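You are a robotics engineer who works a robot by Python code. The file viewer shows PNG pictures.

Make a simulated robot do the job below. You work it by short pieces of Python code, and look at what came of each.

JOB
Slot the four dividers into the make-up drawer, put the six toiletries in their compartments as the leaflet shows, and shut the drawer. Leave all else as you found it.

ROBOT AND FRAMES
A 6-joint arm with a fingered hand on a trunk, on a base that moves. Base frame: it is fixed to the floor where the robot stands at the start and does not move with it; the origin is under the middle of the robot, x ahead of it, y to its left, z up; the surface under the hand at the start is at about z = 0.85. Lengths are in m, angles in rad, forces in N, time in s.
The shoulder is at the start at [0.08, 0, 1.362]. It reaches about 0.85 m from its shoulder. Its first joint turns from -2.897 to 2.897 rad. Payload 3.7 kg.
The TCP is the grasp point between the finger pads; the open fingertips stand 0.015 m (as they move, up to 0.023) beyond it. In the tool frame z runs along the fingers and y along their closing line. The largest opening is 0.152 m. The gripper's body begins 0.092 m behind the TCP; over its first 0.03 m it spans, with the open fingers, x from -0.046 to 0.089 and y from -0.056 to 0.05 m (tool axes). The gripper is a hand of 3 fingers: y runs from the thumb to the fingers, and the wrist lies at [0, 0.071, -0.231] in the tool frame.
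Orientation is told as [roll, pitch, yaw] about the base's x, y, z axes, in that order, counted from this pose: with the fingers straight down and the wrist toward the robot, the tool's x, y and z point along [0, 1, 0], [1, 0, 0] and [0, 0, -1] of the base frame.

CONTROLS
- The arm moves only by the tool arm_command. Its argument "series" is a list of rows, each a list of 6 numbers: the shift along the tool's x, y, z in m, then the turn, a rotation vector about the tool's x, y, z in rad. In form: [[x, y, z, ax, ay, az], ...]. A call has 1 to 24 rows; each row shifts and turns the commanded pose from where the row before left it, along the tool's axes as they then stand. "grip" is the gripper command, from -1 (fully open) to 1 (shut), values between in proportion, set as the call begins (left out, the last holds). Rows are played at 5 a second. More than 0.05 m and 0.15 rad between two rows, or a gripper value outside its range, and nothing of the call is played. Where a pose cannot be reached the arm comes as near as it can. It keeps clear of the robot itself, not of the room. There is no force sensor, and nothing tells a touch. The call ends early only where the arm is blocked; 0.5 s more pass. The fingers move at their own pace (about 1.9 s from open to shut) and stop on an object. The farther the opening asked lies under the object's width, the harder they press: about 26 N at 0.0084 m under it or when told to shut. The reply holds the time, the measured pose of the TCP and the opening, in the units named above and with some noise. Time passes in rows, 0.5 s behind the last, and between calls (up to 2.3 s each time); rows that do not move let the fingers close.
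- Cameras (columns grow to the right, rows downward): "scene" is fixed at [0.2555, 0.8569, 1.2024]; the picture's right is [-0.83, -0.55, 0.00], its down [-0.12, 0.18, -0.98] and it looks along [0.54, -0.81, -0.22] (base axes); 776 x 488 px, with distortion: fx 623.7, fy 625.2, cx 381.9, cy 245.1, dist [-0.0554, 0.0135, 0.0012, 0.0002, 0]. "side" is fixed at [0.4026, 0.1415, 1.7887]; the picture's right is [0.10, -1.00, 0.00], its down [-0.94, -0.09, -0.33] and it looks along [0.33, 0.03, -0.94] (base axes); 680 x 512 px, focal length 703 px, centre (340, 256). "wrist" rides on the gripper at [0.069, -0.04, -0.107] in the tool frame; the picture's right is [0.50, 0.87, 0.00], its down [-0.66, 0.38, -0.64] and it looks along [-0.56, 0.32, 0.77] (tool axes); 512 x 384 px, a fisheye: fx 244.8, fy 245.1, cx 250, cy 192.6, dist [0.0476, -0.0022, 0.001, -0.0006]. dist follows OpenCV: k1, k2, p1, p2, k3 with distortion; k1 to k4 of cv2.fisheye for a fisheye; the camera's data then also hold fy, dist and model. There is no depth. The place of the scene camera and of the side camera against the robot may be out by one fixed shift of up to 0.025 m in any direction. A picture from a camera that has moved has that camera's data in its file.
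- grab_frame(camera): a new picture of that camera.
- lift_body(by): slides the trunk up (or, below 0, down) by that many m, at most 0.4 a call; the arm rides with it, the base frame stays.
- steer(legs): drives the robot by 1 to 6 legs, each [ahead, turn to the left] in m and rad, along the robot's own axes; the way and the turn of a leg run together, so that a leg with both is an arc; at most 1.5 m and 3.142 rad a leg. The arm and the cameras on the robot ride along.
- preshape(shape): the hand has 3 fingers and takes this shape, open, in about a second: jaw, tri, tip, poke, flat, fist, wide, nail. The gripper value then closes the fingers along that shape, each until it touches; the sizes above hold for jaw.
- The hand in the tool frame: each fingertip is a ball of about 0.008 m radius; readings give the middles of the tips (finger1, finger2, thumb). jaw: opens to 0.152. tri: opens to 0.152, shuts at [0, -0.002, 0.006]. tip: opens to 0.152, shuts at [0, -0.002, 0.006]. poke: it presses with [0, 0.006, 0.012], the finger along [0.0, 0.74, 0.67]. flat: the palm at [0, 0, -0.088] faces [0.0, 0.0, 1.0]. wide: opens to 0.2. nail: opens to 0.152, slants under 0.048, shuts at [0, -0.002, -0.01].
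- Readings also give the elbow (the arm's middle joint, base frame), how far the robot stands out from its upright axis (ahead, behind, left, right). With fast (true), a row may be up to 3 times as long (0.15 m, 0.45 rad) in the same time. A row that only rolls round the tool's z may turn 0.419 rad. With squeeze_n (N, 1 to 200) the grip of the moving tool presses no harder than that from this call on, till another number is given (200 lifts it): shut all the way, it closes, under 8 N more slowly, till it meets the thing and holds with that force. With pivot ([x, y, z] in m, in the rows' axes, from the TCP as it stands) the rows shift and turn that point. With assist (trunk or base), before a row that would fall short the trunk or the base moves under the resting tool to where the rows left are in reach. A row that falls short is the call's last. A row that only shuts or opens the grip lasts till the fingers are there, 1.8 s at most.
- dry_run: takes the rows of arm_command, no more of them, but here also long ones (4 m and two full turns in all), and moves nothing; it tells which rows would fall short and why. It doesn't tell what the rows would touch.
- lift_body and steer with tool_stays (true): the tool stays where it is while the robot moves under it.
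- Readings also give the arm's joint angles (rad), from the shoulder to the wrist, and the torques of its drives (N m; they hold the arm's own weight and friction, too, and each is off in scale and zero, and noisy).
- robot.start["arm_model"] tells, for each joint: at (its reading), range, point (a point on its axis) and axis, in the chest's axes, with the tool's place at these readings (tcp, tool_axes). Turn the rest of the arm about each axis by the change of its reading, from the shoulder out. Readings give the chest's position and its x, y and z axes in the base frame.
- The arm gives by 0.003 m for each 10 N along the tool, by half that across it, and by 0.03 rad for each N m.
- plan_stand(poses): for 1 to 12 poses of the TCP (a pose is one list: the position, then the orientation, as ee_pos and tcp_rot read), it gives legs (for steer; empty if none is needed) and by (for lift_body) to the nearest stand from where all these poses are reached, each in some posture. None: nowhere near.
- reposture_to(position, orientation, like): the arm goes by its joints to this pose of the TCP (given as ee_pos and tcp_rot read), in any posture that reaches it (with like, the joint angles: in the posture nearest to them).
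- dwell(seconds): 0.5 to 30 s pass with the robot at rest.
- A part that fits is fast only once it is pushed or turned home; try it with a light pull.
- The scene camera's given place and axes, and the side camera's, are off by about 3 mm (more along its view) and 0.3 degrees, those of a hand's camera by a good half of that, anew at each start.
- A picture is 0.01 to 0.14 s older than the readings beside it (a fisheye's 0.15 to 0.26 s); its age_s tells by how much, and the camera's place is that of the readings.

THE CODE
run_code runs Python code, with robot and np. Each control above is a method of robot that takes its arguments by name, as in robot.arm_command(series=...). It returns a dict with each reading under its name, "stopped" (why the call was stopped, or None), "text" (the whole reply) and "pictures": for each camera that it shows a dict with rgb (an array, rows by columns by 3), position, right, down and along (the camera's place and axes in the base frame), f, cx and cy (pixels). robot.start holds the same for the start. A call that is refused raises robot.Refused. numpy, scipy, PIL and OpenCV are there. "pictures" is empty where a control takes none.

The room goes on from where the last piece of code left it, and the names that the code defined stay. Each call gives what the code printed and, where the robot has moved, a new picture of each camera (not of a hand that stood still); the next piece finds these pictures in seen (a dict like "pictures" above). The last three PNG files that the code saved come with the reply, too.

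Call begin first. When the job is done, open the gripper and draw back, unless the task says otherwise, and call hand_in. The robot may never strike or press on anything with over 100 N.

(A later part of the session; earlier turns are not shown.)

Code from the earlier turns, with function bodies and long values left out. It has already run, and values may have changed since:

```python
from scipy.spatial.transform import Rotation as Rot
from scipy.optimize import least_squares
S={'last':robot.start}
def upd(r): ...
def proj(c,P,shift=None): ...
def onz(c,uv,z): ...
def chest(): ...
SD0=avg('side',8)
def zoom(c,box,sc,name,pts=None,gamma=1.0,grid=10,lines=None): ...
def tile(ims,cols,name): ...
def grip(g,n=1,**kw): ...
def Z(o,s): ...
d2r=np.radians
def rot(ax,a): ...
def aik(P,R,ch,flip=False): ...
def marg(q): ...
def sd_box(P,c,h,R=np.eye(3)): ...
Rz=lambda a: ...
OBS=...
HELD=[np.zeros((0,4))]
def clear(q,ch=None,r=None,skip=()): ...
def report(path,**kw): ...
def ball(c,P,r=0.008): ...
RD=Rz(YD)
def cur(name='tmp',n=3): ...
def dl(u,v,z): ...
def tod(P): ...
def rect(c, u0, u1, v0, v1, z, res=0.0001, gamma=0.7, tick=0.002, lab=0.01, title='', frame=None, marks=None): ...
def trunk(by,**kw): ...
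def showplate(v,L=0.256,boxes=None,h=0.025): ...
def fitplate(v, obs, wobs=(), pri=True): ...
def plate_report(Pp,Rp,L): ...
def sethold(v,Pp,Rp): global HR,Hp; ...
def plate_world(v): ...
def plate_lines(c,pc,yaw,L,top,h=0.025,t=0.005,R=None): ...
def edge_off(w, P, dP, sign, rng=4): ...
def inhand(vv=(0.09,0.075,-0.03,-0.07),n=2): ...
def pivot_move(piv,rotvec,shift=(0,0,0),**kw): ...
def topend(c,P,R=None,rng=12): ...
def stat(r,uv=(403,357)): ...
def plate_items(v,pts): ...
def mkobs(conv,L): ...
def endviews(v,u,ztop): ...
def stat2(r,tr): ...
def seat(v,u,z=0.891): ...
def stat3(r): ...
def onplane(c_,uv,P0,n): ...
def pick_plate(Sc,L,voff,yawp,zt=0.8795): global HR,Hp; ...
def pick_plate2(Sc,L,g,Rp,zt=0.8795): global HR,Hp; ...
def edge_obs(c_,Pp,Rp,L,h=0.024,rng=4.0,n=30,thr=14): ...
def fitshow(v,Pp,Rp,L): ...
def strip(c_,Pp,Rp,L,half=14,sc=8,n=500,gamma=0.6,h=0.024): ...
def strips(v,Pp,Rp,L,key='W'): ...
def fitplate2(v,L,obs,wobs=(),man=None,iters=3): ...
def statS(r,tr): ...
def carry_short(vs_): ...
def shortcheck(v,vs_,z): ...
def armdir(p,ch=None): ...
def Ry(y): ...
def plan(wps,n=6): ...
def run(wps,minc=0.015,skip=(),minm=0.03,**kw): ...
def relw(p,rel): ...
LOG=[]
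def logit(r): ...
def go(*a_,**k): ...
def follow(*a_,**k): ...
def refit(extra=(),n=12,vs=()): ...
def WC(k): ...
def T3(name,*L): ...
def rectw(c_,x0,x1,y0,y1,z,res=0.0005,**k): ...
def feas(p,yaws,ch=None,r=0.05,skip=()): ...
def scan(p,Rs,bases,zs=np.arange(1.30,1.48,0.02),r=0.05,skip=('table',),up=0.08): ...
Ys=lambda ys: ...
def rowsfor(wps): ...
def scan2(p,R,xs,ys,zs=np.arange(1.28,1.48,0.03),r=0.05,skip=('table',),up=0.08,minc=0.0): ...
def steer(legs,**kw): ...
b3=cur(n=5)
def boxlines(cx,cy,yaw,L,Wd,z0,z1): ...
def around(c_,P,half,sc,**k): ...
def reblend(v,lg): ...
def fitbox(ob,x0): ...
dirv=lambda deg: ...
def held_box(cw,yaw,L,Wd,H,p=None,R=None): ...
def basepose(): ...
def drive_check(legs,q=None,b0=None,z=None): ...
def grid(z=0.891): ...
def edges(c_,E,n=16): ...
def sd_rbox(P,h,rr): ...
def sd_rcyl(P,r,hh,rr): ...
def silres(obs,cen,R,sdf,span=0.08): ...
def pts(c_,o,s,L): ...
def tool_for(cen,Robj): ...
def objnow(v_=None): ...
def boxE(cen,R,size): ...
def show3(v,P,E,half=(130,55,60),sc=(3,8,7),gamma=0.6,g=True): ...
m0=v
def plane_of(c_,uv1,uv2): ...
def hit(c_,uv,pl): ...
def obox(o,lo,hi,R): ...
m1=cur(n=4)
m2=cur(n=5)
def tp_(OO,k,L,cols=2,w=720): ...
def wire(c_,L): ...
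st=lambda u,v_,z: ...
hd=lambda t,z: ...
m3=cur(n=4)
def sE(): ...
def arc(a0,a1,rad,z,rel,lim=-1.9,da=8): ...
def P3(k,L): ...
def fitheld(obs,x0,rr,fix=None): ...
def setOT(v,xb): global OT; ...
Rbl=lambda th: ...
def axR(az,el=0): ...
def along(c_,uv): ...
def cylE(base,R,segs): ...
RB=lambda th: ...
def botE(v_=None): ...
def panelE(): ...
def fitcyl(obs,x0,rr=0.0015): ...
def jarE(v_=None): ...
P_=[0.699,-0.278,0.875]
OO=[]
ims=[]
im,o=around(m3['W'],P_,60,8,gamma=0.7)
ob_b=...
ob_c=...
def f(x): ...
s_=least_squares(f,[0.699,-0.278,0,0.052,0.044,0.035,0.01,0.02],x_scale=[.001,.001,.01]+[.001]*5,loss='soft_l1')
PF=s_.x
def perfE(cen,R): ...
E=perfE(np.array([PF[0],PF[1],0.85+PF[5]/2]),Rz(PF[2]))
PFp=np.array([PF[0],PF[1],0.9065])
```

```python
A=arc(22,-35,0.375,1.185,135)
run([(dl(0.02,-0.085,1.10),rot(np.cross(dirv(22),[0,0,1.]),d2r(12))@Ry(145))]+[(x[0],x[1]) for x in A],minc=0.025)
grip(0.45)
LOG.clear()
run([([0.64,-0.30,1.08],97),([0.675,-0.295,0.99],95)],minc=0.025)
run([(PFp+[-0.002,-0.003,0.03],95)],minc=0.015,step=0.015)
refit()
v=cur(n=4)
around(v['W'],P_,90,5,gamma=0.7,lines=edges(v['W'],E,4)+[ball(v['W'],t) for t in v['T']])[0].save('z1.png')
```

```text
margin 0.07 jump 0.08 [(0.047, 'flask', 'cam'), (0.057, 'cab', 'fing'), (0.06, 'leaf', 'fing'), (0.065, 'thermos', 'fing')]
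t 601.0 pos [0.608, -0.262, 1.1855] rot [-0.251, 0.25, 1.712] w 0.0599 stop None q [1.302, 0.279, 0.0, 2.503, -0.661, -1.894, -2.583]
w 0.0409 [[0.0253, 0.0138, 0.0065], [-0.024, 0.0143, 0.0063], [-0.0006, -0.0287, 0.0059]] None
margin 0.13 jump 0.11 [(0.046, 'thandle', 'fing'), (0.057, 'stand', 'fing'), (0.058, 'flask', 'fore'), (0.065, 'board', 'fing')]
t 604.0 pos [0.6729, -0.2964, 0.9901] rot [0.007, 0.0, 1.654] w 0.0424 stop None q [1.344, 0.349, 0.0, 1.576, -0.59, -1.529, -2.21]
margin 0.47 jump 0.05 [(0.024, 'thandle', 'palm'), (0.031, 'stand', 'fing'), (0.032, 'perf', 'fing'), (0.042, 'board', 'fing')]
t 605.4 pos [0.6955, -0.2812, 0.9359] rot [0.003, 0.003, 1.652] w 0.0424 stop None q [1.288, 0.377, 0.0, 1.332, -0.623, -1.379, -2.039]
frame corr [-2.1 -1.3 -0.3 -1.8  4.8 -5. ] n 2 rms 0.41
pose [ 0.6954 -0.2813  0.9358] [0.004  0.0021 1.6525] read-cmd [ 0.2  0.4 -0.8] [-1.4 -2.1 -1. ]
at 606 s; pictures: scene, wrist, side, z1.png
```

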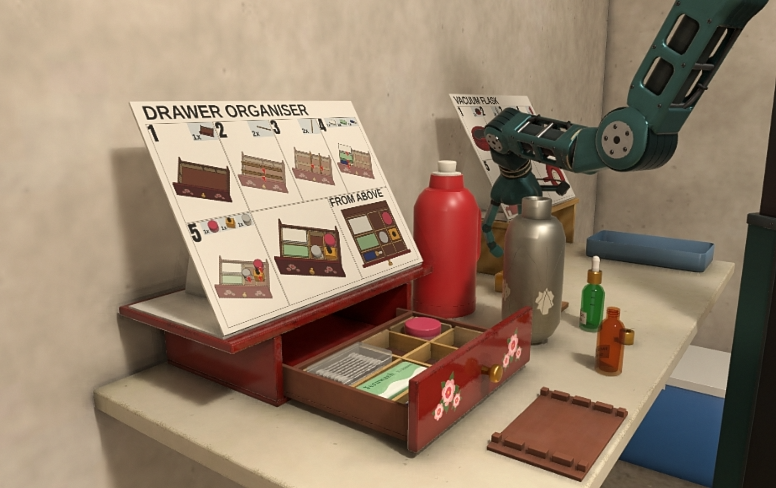

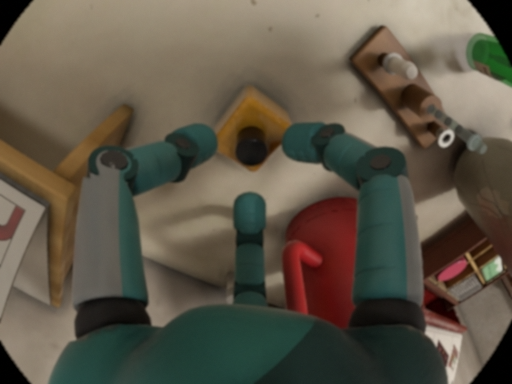

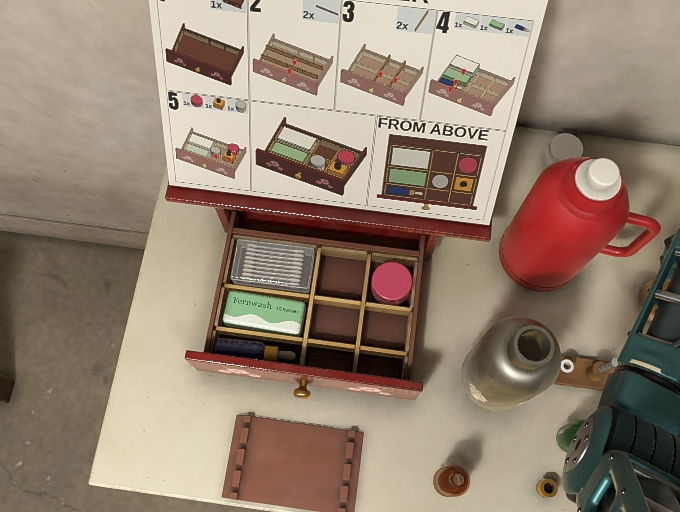

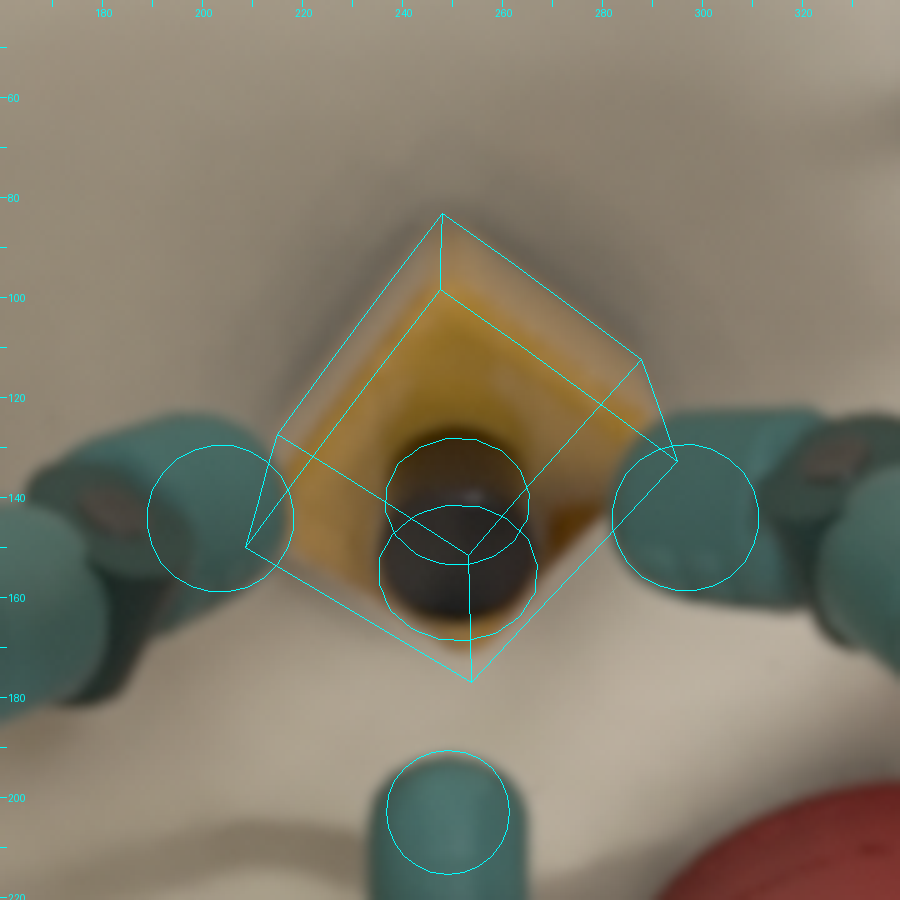

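```python
uv=proj(v['W'],P_)[0];o=(int(round(uv[0]))-90,int(round(uv[1]))-90)
nb=pts(v['W'],o,5,[(425,235),(350,335),(285,425),(470,228),(560,295),(630,352),(660,405),(600,530),(520,607),(465,653),(400,622),(320,575)])
nc=pts(v['W'],o,5,[(458,425),(405,447),(381,520),(385,575),(420,612),(458,622),(500,608),(532,560),(533,500),(510,445)])
ob_b2=ob_b+nb*2;ob_c2=ob_c+nc*2
def f(x):
    R=Rz(x[2])
    return np.r_[silres(ob_b2,np.array([x[0],x[1],x[8]+x[5]/2]),R,lambda P:sd_rbox(P,x[3:6]/2,0.003)),silres(ob_c2,np.array([x[0],x[1],x[8]+x[5]+x[7]/2]),R,lambda P:sd_rcyl(P,x[6],x[7]/2,0.0015))]/0.0005
s_=least_squares(f,np.r_[PF[:8],0.85],x_scale=[.001,.001,.01]+[.001]*6,loss='soft_l1');PF=s_.x
print(PF.round(4),np.degrees(PF[2]),'top',PF[8]+PF[5]+PF[7],(s_.fun*0.5).round(1))
E=perfE(np.array([PF[0],PF[1],PF[8]+PF[5]/2]),Rz(PF[2]))
tile([around(c_,P_,h_,s2_,gamma=0.7,lines=edges(c_,E,4))[0] for c_,h_,s2_ in ((m3['W'],60,6),(v['W'],60,6),(b3['W'],45,8),(m0['SD'],30,12))],2,'z1.png')
```

```text
[ 0.6986 -0.2773 -0.0376  0.0494  0.0424  0.0371  0.0105  0.0197  0.8509] -2.1558853088450802 top 0.9076554784832633 [ 0.8  1.   0.9  1.2  1.4  1.8 -0.8 -0.9 -1.1 -0.7 -1.1 -0.5 -0.1  1.1  0.4  1.   0.1  0.2  1.1 -0.2 -0.2  0.5  0.6  0.6  2.1  2.3  1.5  1.3 -1.9
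 -2.4 -2.5 -0.2 -0.2  0.2 -0.1  0.9  1.   1.  -1.5 -0.8 -1.3 -0.3 -0.6  0.1  0.2 -0.4 -0.7 -0.2 -1.9 -0.6  0.5  1.   0.2  0.1 -0.1  0.2  0.1 -0.5
  0.4 -0.  -0.9 -1.3 -0.1  0.1  0.2  0.1 -0.1  0.2  0.1 -0.5  0.4 -0.  -0.9 -1.3 -0.1  0.1  1.6  1.2  0.6 -1.6 -2.6 -1.2  1.4 -0.4 -0.1  0.1  0.8
  0.4 -0.2 -0.9  0.1  0.7  1.2  1.8 -1.8 -2.3 -1.7  0.6  1.   1.3  0.6 -0.4 -0.9 -0.4  0.3  0.6 -0.3 -0.2 -0.3  0.8  0.6  0.4 -0.1 -0.5 -0.5 -1.
 -1.1 -0.1  0.4  0.8  0.6  0.4 -0.1 -0.5 -0.5 -1.  -1.1 -0.1  0.4]
at 606 s; pictures: z1.png
```

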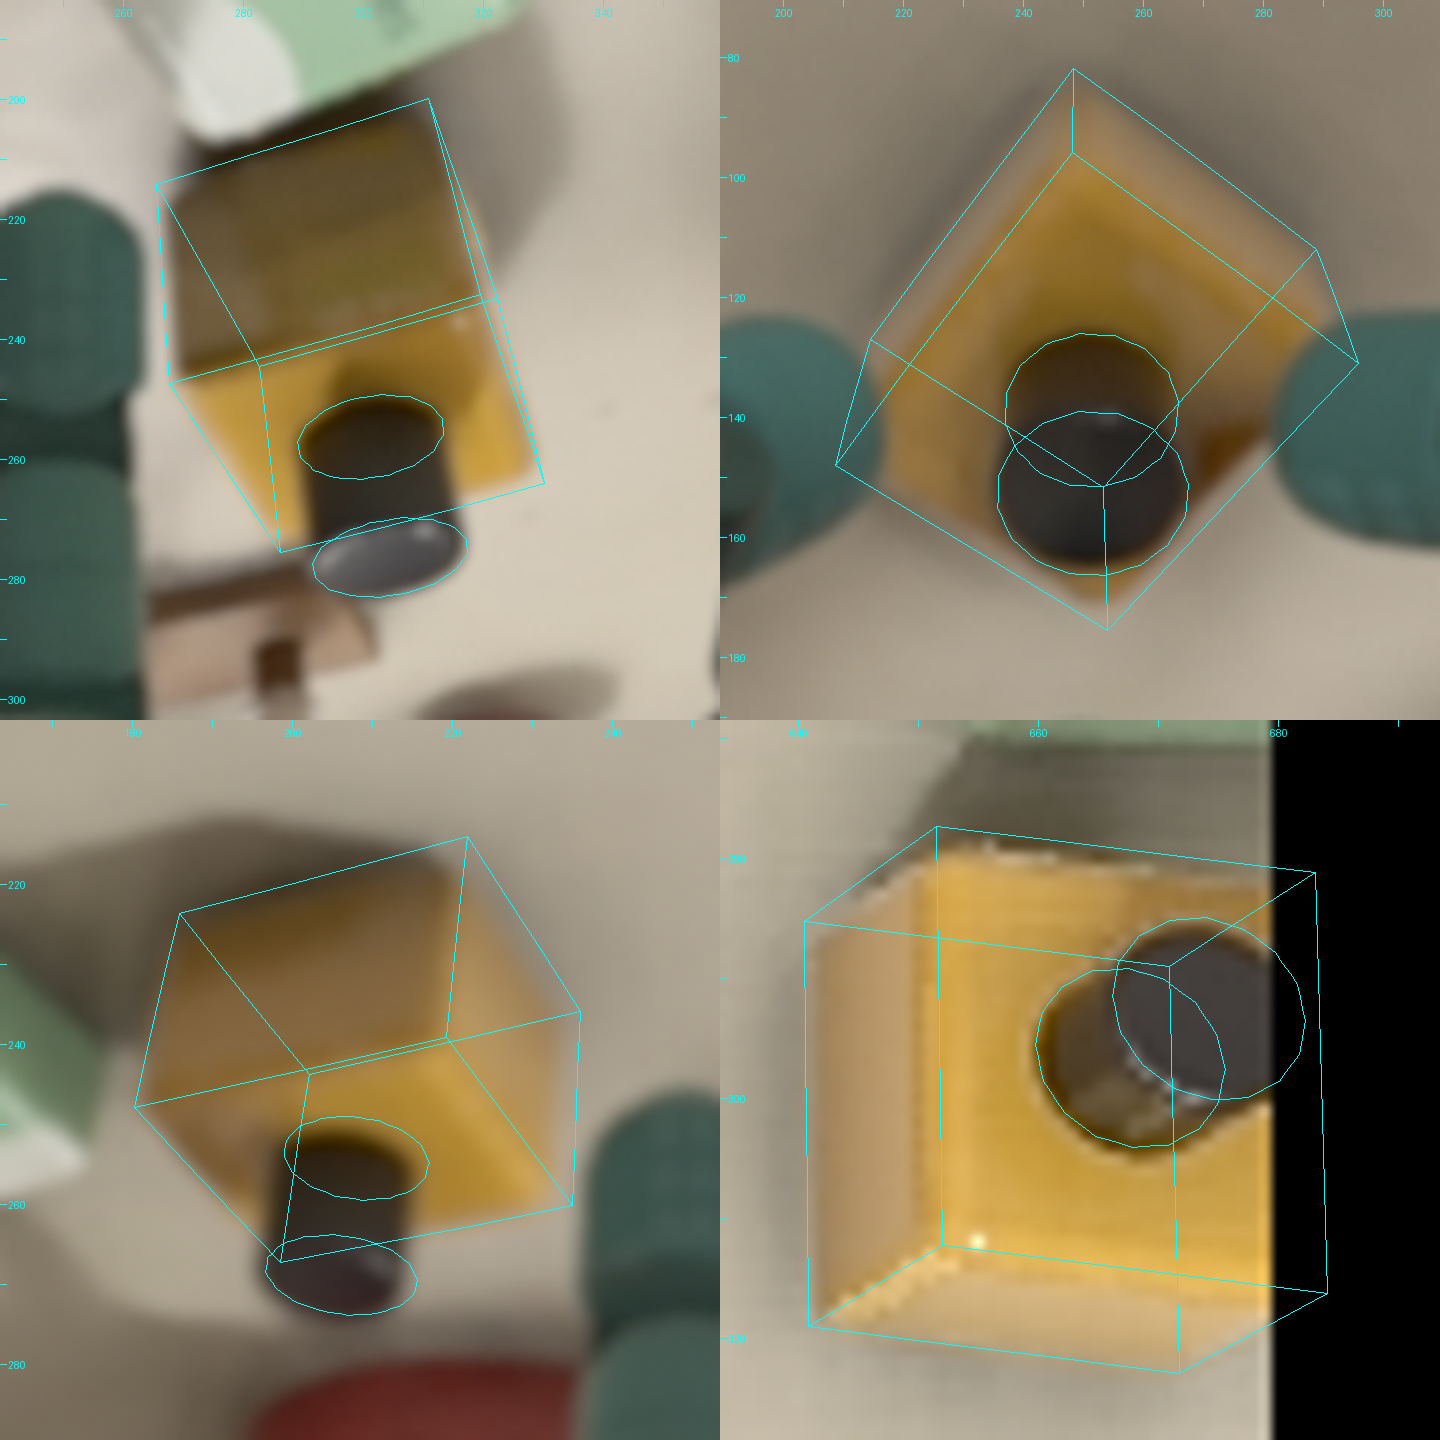

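```python
PFp=np.array([0.6984,-0.2775,0.9055])
run([(PFp+[0,0,0.015],95),(PFp,95)],minc=0.015,skip=('perf',),step=0.008)
grip(0.65);grip(0.85,n=2)
v0=cur(n=3);print(v0['T'])
run([(PFp+[0,0,0.015],95)],minc=0.012,skip=('perf',),step=0.005)
upd(robot.dwell(seconds=2))
v=cur(n=3);print(v['r']['fingertips'],v['r']['gripper_width'])
cP=np.array([0.6984,-0.2775,PF[8]+PF[5]/2]);E1=perfE(cP+[0,0,0.015],Rz(PF[2]))
tile([zoom(vv['W'],(150,60,360,270),3.4,None,gamma=0.7,lines=edges(vv['W'],E_,2)+[ball(vv['W'],t) for t in vv['T']]) for vv,E_ in((v0,E),(v,E1))],2,'z1.png')
```

```text
margin 0.40 jump 0.01 [(0.021, 'thandle', 'palm'), (0.026, 'thermos', 'wr'), (0.03, 'board', 'fing'), (0.032, 'stand', 'fing')]
t 607.3 pos [0.6999, -0.2763, 0.9058] rot [-0.001, -0.001, 1.665] w 0.0424 stop None q [1.281, 0.382, 0.0, 1.206, -0.634, -1.279, -1.965]
w 0.0257 [[0.018, 0.0102, 0.0061], [-0.0182, 0.0107, 0.0056], [0.0003, -0.021, 0.0057]] None
w 0.0189 [[0.0144, 0.0074, 0.0051], [-0.0138, 0.0078, 0.0052], [0.0, -0.0158, 0.0059]] None
pose [ 0.6991 -0.277   0.9055] [-0.002  -0.0008  1.6604] read-cmd [1.5 1.2 0.2] [ 1.3 -2.9  4.9]
[[ 0.6841 -0.2709  0.9004]
 [ 0.7122 -0.268   0.9003]
 [ 0.7005 -0.2927  0.8996]]
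margin 0.41 jump 0.01 [(0.021, 'thandle', 'palm'), (0.028, 'thermos', 'wr'), (0.034, 'board', 'fing'), (0.035, 'stand', 'fing')]
t 611.2 pos [0.7001, -0.2769, 0.9219] rot [-0.003, -0.001, 1.663] w 0.0189 stop None q [1.281, 0.379, 0.0, 1.271, -0.623, -1.326, -2.002]
pose [ 0.6992 -0.2775  0.9208] [-0.002  -0.0009  1.6602] read-cmd [1.7 0.5 1.2] [ 1.3 -2.9  4.9]
[[0.0144, 0.0074, 0.0051], [-0.0138, 0.0078, 0.0052], [0.0, -0.0158, 0.0059]] 0.0189
at 614 s; pictures: scene, wrist, side, z1.png
```

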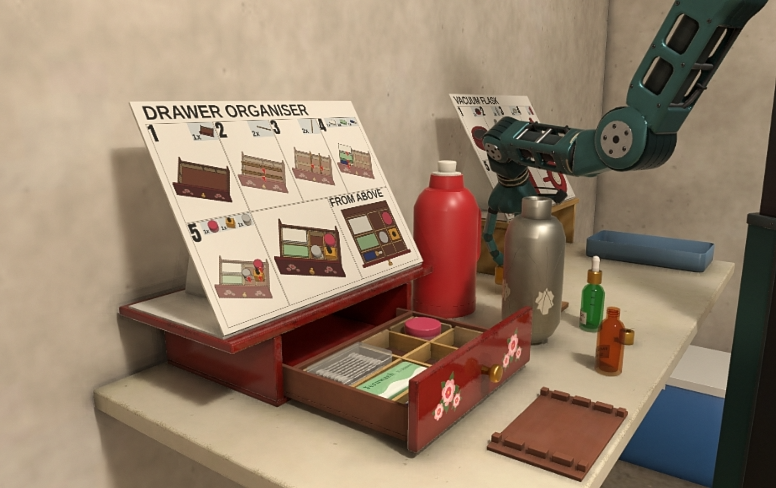

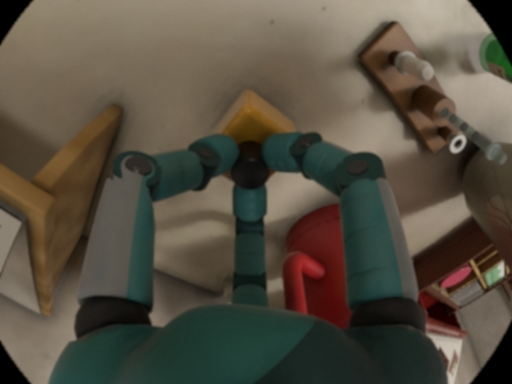

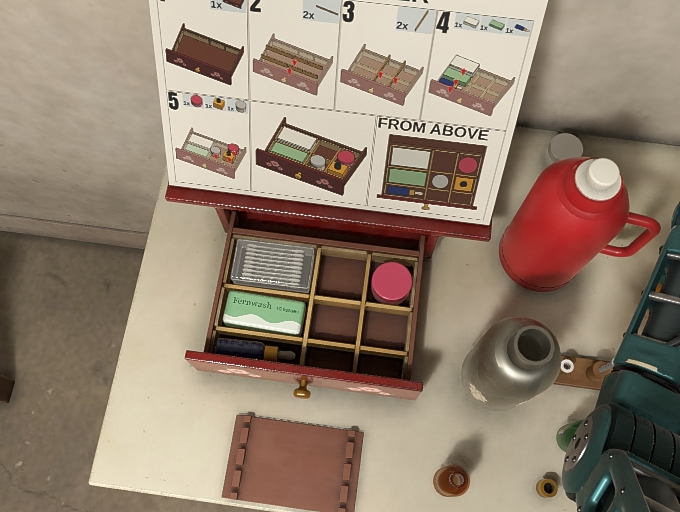

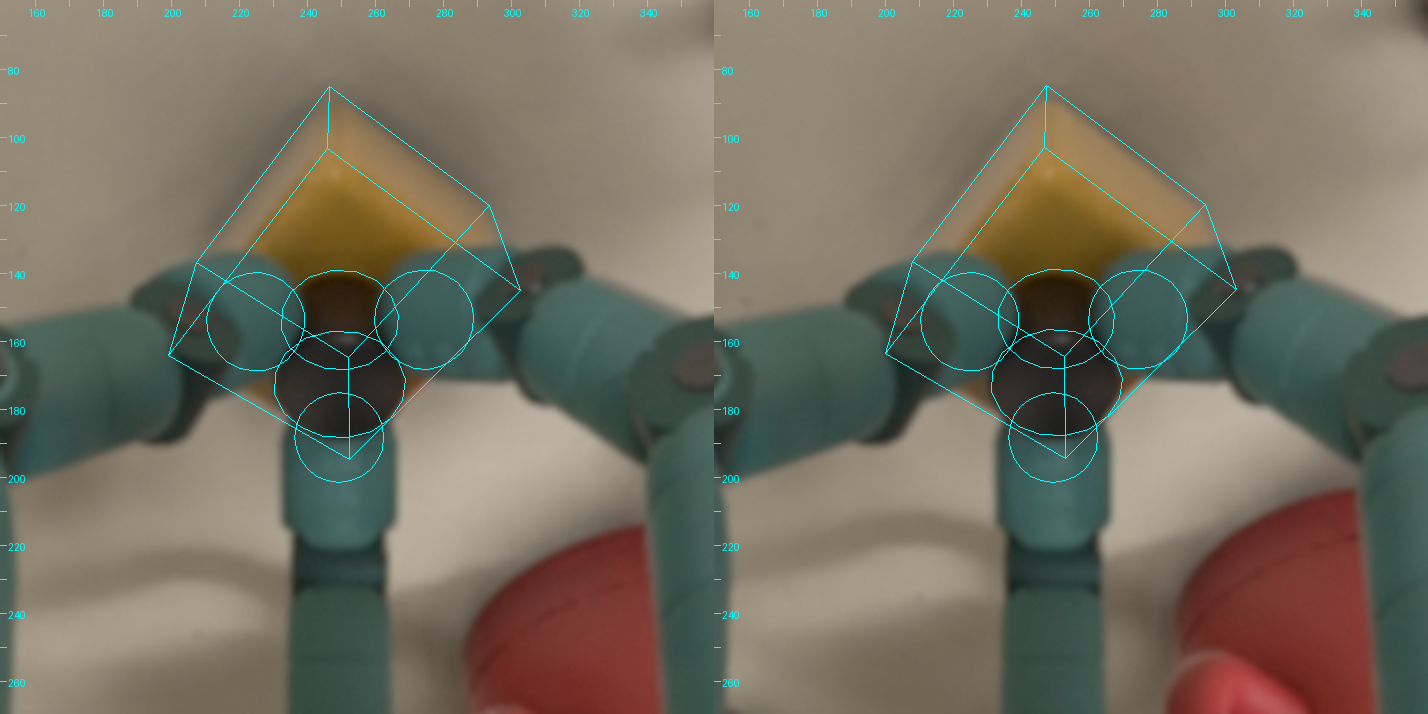

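```python
pb,Rb=v0['b'];OT=(Rb.T@(cP-pb),Rb.T@Rz(PF[2]));print(OT[0])
HELD[0]=[list(OT[0]+OT[1]@[i*0.018,j*0.014,-0.011])+[0.009] for i in(-1,1) for j in(-1,1)]
OBS.pop('perf')
A=arc(-35,24,0.385,1.205,140)
RF=RD@Rz(np.pi/2)
run([(PFp+[-0.002,-0.003,0.04],95),([0.675,-0.295,0.99],95),([0.64,-0.30,1.09],100)]+[(x[0],x[1]) for x in A],minc=0.018,skip=('table',),step=0.03,astep=0.09)
wps=[(dl(-0.02,-0.075,1.10),rot(np.cross(dirv(24),[0,0,1.]),d2r(6))@Ry(176)),tool_for(dl(-0.0293,-0.088,0.98),RF),tool_for(dl(-0.0293,-0.0945,0.925),RF)]
report(plan(wps));report(plan(wps+[tool_for(dl(-0.0293,-0.0945,0.886),RF)]),skip=('table',))
```

```text
[ 0.0008 -0.0005  0.0361]
margin 0.04 jump 0.11 [(0.022, 'thandle', 'palm'), (0.034, 'stand', 'fing'), (0.04, 'thermos', 'wr'), (0.042, 'board', 'fing')]
t 620.3 pos [0.6549, 0.1127, 1.2062] rot [-0.254, 0.289, 2.825] w 0.0187 stop None q [0.291, 0.328, 0.0, 2.52, -0.599, -1.89, -2.66]
margin 0.07 jump 0.05 [(0.047, 'flask', 'fing'), (0.049, 'front', 'fing'), (0.055, 'table', 'held'), (0.075, 'cab', 'fing')]
margin 0.07 jump 0.05 [(0.035, 'front', 'fing'), (0.047, 'flask', 'fing'), (0.064, 'cab', 'fing'), (0.07, 'leaf', 'fing')]
at 620 s; pictures: scene, wrist, side
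```

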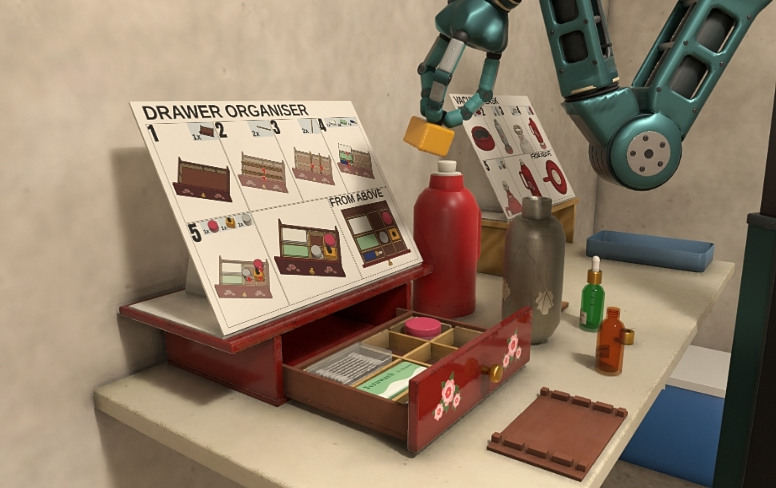

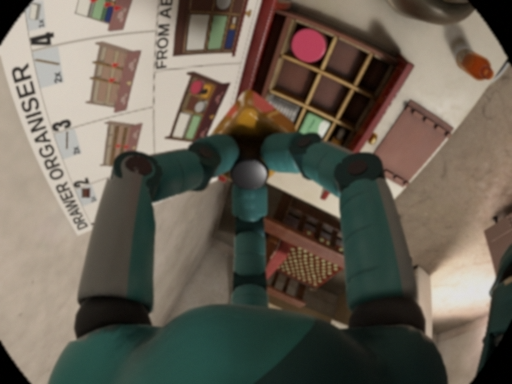

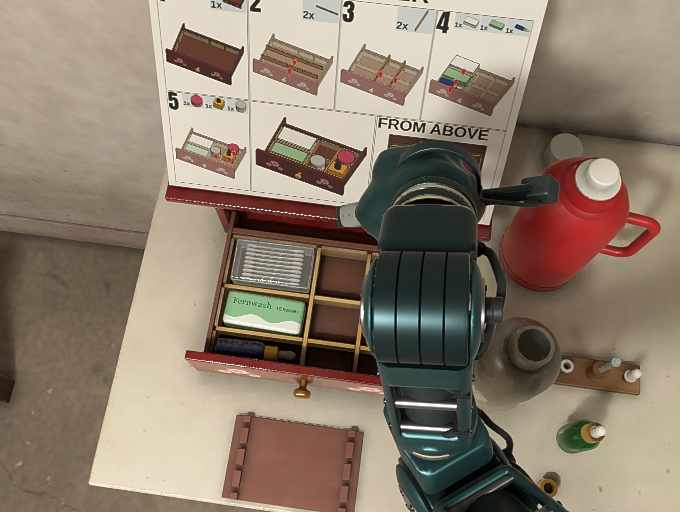

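```python
LOG.clear()
run(wps[:2],minc=0.02,step=0.025,astep=0.09);run(wps[2:],minc=0.02,step=0.012)
refit()
v=cur(n=5)
OO=[];P_=objnow(v)[0]
for k,(key,h_,s2_) in enumerate((('W',100,4.5),('SC',45,10),('SD',50,9))):
    im,o=around(v[key],P_,h_,s2_,gamma=0.7,lines=edges(v[key],grid())+edges(v[key],perfE(*objnow(v)),3));im.save('z%d.png'%(k+1));OO.append((v[key],o,s2_))
print([tod(t).round(4) for t in v['T']],tod(objnow(v)[0]),Rot.from_matrix(RF.T@objnow(v)[1]).as_rotvec())
```

```text
margin 0.07 jump 0.05 [(0.053, 'flask', 'fing'), (0.056, 'front', 'held'), (0.097, 'thermos', 'cam'), (0.103, 'cab', 'held')]
t 622.6 pos [0.6213, 0.1082, 1.0169] rot [-0.011, 0.001, -3.055] w 0.0184 stop None q [0.358, 0.038, 0.0, 2.121, -0.272, -1.506, -2.773]
margin 0.24 jump 0.03 [(0.047, 'flask', 'fing'), (0.049, 'front', 'fing'), (0.055, 'table', 'held'), (0.075, 'cab', 'fing')]
t 624.1 pos [0.6195, 0.1023, 0.9625] rot [-0.004, 0.002, -3.057] w 0.0189 stop None q [0.372, -0.024, 0.0, 1.97, -0.278, -1.302, -2.728]
frame corr [ 1.1  1.3  1.1  5.8 -1.7  0.1] n 2 rms 0.62
pose [0.6198 0.1021 0.9619] [-0.006   0.0012 -3.0559] read-cmd [-1.1  0.3  0.5] [-3.5 -1.  -1. ]
[array([-0.0359, -0.1076,  0.9571]), array([-0.039 , -0.0794,  0.9561]), array([-0.0137, -0.0906,  0.957 ])] [-0.0288 -0.093   0.9257] [-0.0015 -0.0043  0.0002]
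at 625 s; pictures: scene, wrist, side, z1.png, z2.png, z3.png
```

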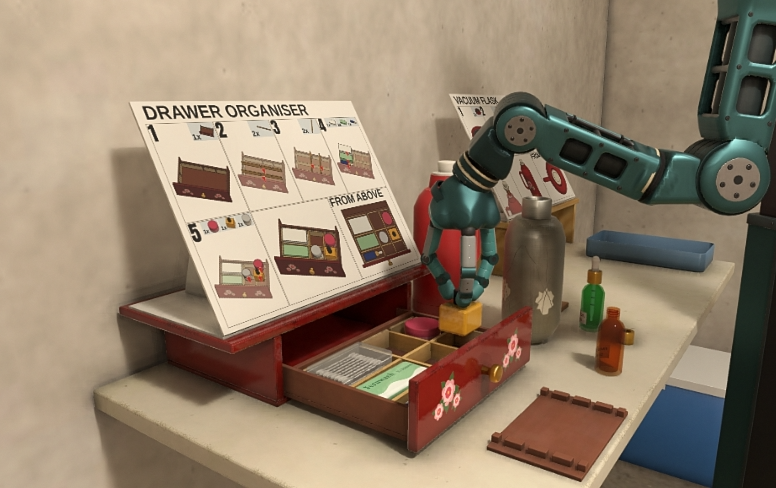

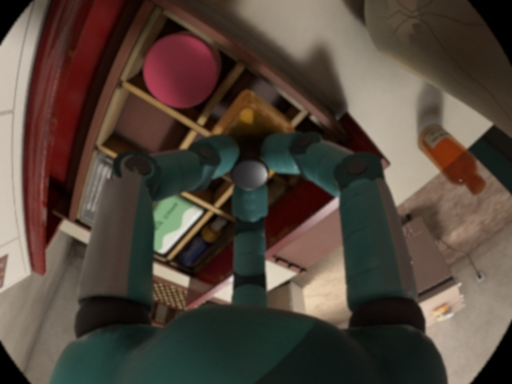

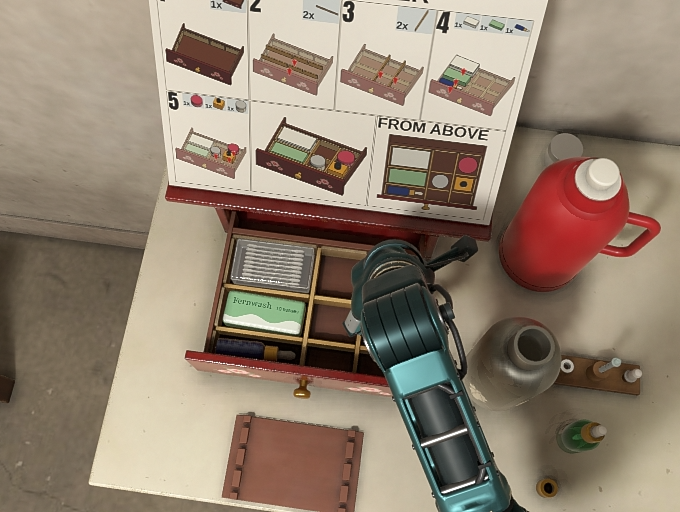

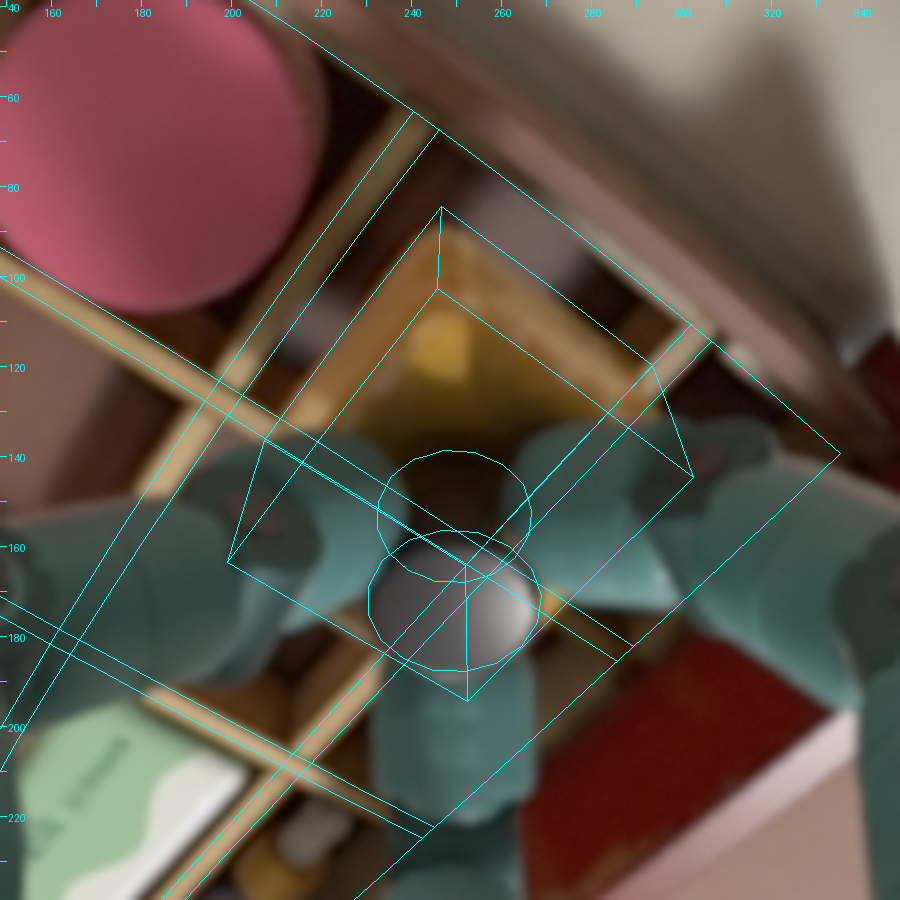

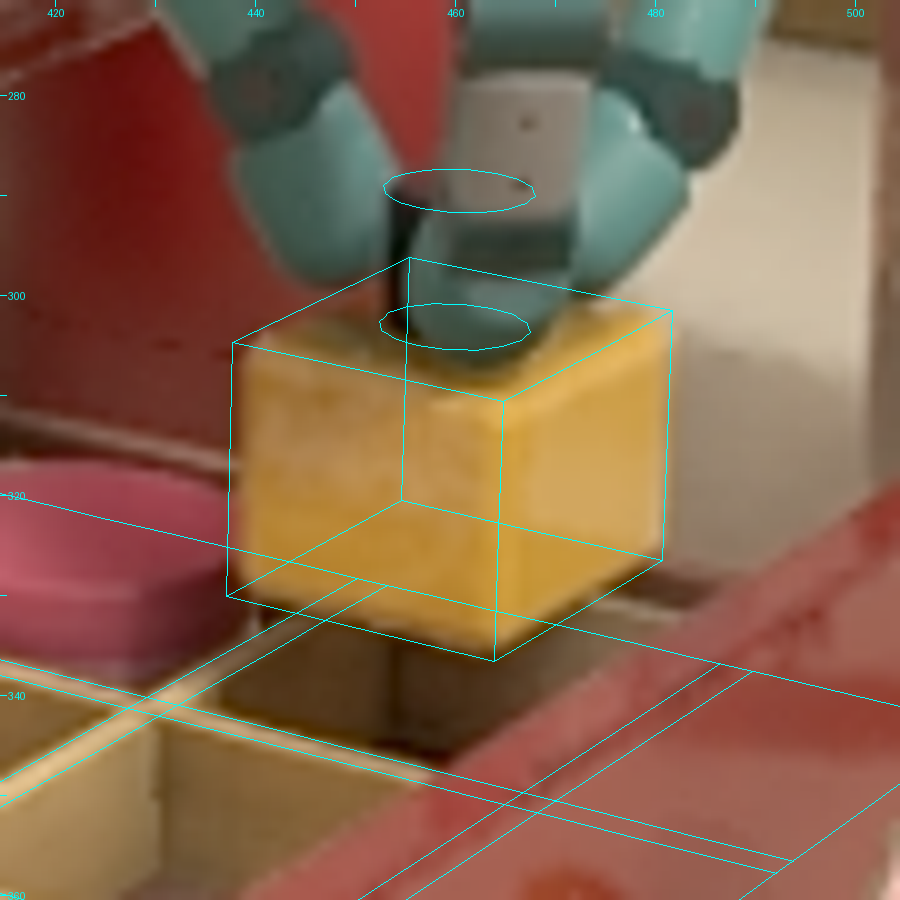

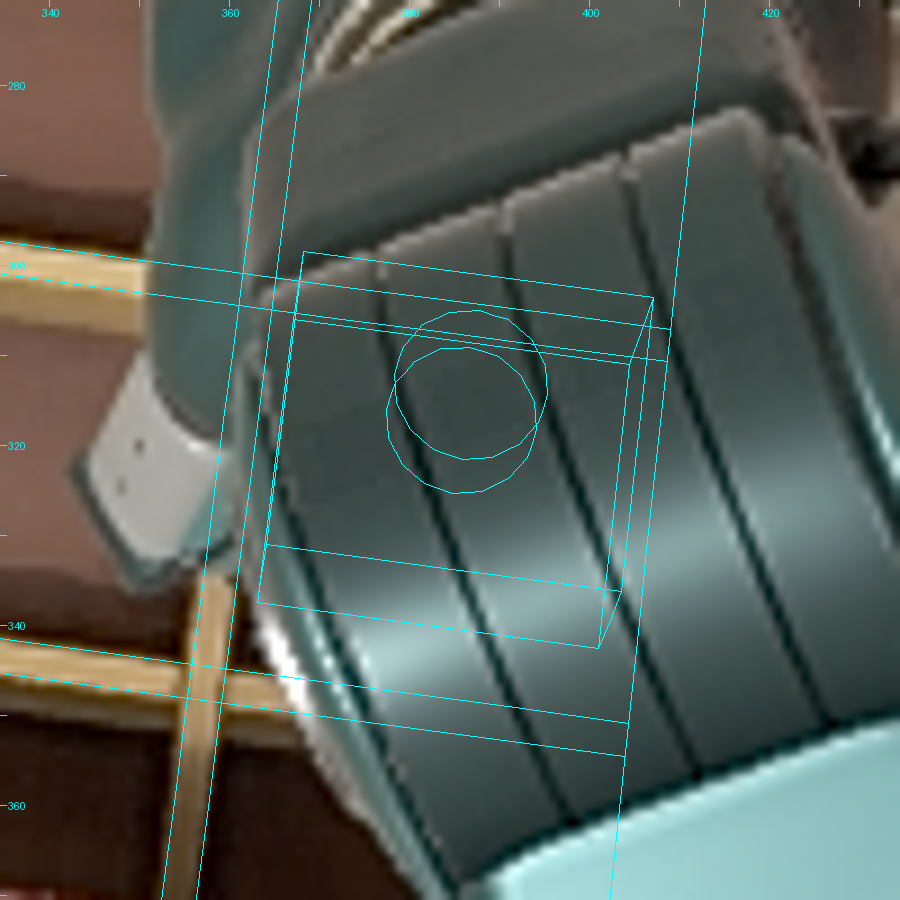

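```python
run([tool_for(dl(-0.0290,-0.0945,0.905),RF),tool_for(dl(-0.0290,-0.0945,0.889),RF)],minc=0.02,skip=('table',),step=0.006)
va=cur(n=2);print(va['r']['joint torques'])
run([tool_for(dl(-0.0290,-0.0945,0.886),RF)],minc=0.02,skip=('table',),step=0.003)
vb=cur(n=2);print(vb['r']['joint torques'],tod(objnow(vb)[0]))
grip(0.68);grip(0.5)
vc=cur(n=2)
tile([zoom(vv['W'],(180,70,320,210),3.4,None,gamma=0.6) for vv in (va,vb,vc)]+[around(vv['SC'],dl(-0.029,-0.0945,0.905),28,8.5,gamma=0.7)[0] for vv in (va,vb,vc)],3,'z1.png')
HELD[0]=[]
run([(S['cp']+[0,0,0.03],S['cR']),(S['cp']+[0,0.006,0.08],S['cR'])],minc=0.02,step=0.012)
v=cur(n=3)
around(v['W'],dl(-0.029,-0.0945,0.89),110,4,gamma=0.6)[0].save('z2.png')
```

```text
margin 0.28 jump 0.01 [(0.036, 'front', 'fing'), (0.047, 'flask', 'fing'), (0.064, 'cab', 'fing'), (0.07, 'leaf', 'fing')]
t 626.5 pos [0.6178, 0.0993, 0.9259] rot [-0.004, 0.0, -3.057] w 0.0191 stop None q [0.375, -0.047, 0.0, 1.852, -0.29, -1.166, -2.69]
pose [0.6188 0.1005 0.925 ] [-0.0026  0.0005 -3.0562] read-cmd [-1.6 -1.3  1.1] [ 2.2 -2.7 -0.9]
[-2.72, 3.88, 0.1, 7.85, -0.21, 0.38, 0.04]
margin 0.32 jump 0.00 [(0.035, 'front', 'fing'), (0.047, 'flask', 'fing'), (0.064, 'cab', 'fing'), (0.07, 'leaf', 'fing')]
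t 627.7 pos [0.6205, 0.1011, 0.9217] rot [-0.004, 0.002, -3.055] w 0.0191 stop None q [0.375, -0.047, 0.0, 1.843, -0.291, -1.155, -2.688]
pose [0.6191 0.1001 0.9218] [-0.0031  0.0004 -3.0561] read-cmd [-0.2 -1.6 -0.8] [ 2.2 -2.7 -0.9]
[-2.66, 3.89, 0.06, 7.85, -0.17, 0.29, 0.05] [-0.0294 -0.0952  0.8857]
w 0.025 [[0.016, 0.0097, 0.0054], [-0.0167, 0.0088, 0.0049], [-0.0003, -0.0192, 0.005]] None
w 0.0369 [[0.0229, 0.0131, 0.0062], [-0.0229, 0.0135, 0.0065], [0.0, -0.0271, 0.006]] None
pose [0.6191 0.1001 0.9217] [-0.003   0.0004 -3.0561] read-cmd [-0.2 -1.6 -0.9] [ 2.2 -2.7 -0.9]
margin 0.25 jump 0.03 [(0.034, 'front', 'fing'), (0.043, 'flask', 'fing'), (0.061, 'cab', 'fing'), (0.062, 'table', 'fing')]
t 632.7 pos [0.6182, 0.105, 1.0008] rot [0.001, -0.004, -3.057] w 0.0376 stop None q [0.356, 0.021, 0.0, 2.077, -0.281, -1.457, -2.759]
pose [0.6189 0.1062 1.0014] [-0.0006 -0.0024 -3.0556] read-cmd [-1.2 -1.7 -1. ] [-3.3  2.9  1.1]
at 633 s; pictures: scene, wrist, side, z1.png, z2.png
```

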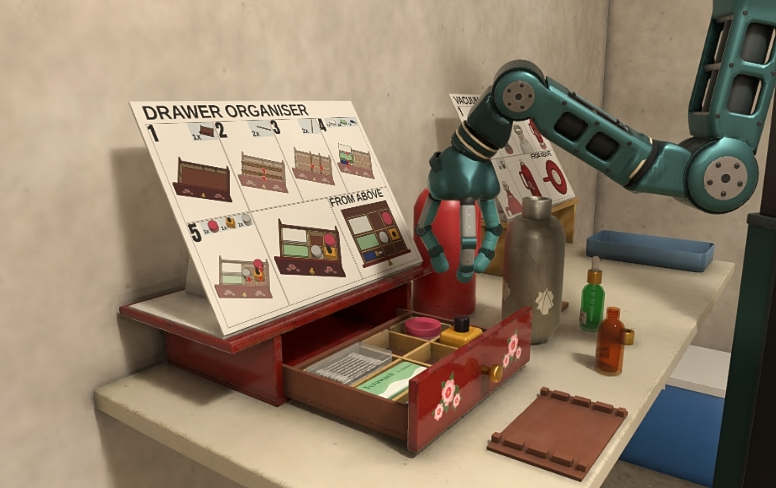

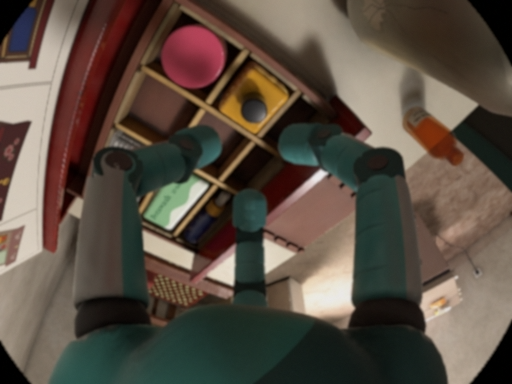

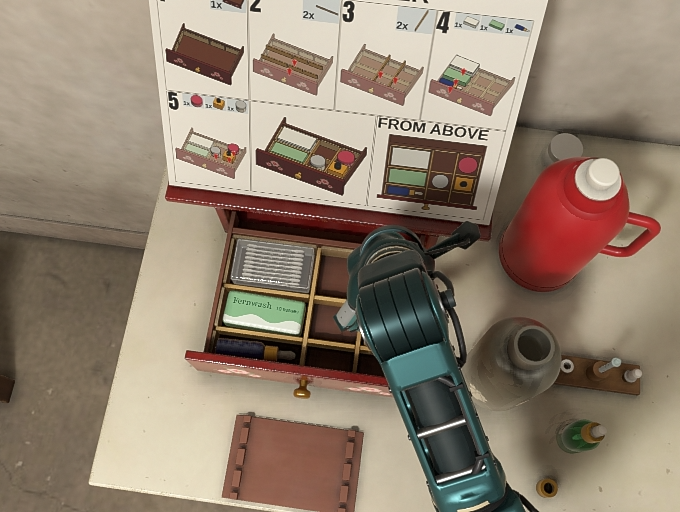

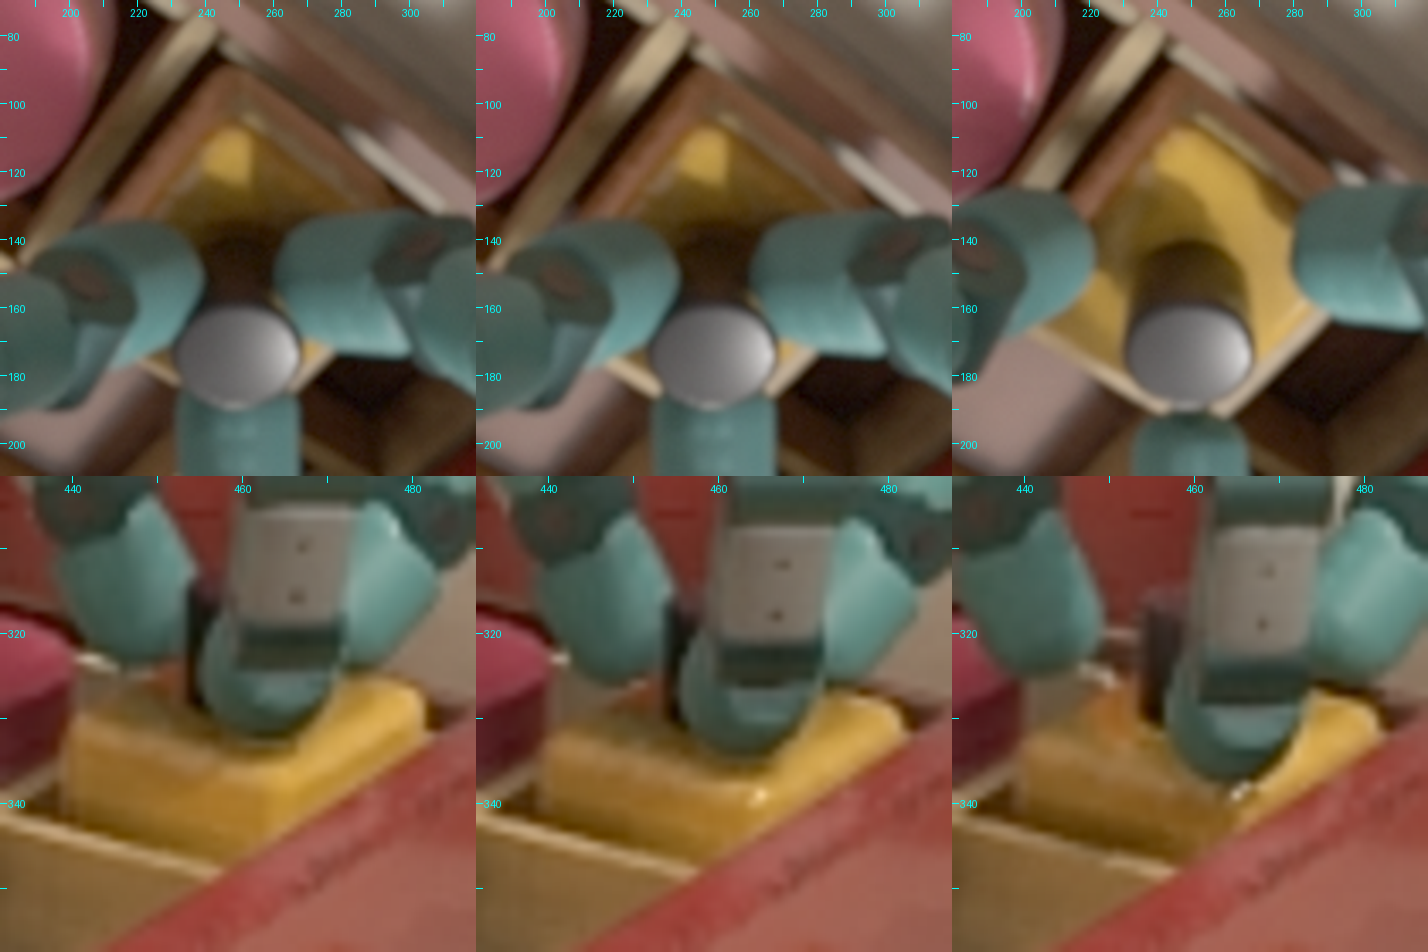

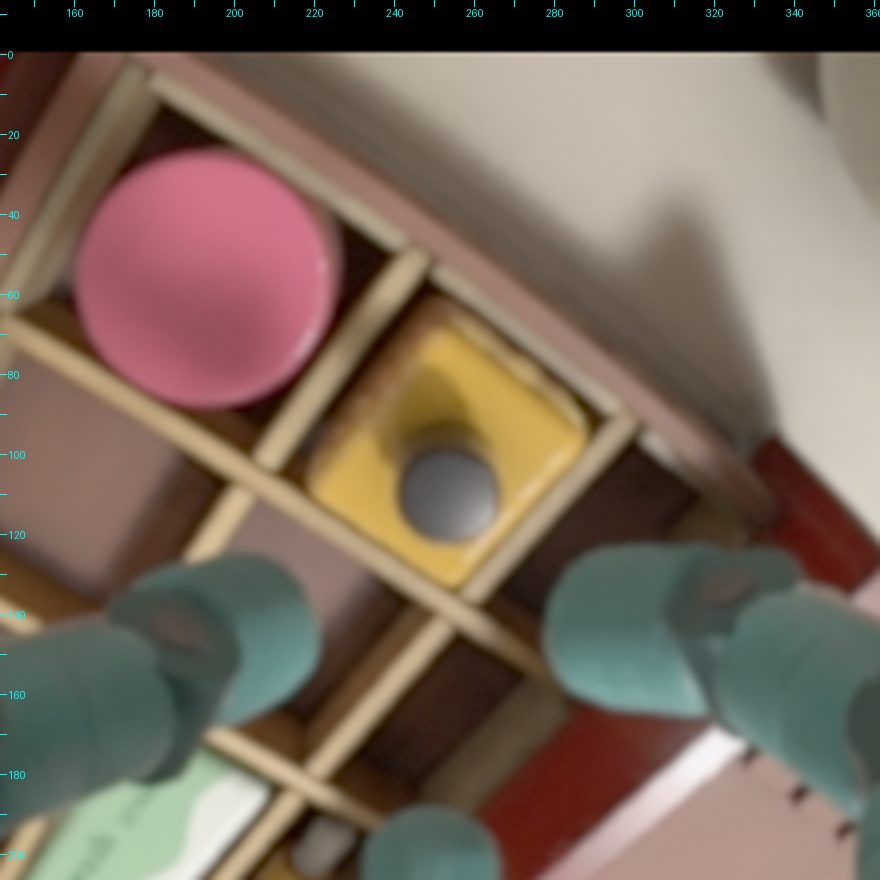

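```python
P_=[0.913,-0.143,0.87];OO=[];ims=[]
for c_,h_,s2_ in ((m1['W'],36,10),(m2['W'],45,8),(m3['W'],60,6),(m0['SD'],30,12)):
    im,o=around(c_,P_,h_,s2_,gamma=0.6);ims.append(im);OO.append((c_,o,s2_))
tile(ims,2,'z1.png')
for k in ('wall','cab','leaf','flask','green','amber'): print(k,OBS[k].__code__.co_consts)
z3=Z((0,0),2.5)
print('wall m1',[onz(m1['W'],z3(*p),0.85).round(3) for p in ((130,10),(100,110),(72,205),(50,270))])
print('wall m2',[onz(m2['W'],z3(*p),0.85).round(3) for p in ((205,15),(150,70),(80,145),(45,185))])
print('wall side',[onz(m0['SD'],p,0.85).round(3) for p in ((530,128),(600,136),(670,145))])
```

```text
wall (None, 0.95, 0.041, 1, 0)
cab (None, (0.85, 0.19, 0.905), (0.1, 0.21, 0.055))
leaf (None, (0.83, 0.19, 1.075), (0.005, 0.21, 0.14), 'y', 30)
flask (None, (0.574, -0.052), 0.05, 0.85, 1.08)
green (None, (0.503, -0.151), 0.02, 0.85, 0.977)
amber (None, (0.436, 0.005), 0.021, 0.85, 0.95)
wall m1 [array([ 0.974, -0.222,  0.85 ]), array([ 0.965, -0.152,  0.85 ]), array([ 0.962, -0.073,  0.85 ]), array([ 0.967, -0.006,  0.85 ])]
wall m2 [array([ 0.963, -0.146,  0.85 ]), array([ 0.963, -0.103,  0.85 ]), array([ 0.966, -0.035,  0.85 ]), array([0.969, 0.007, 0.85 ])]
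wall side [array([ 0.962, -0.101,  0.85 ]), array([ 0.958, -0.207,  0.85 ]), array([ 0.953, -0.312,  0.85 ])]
at 633 s; pictures: z1.png
```

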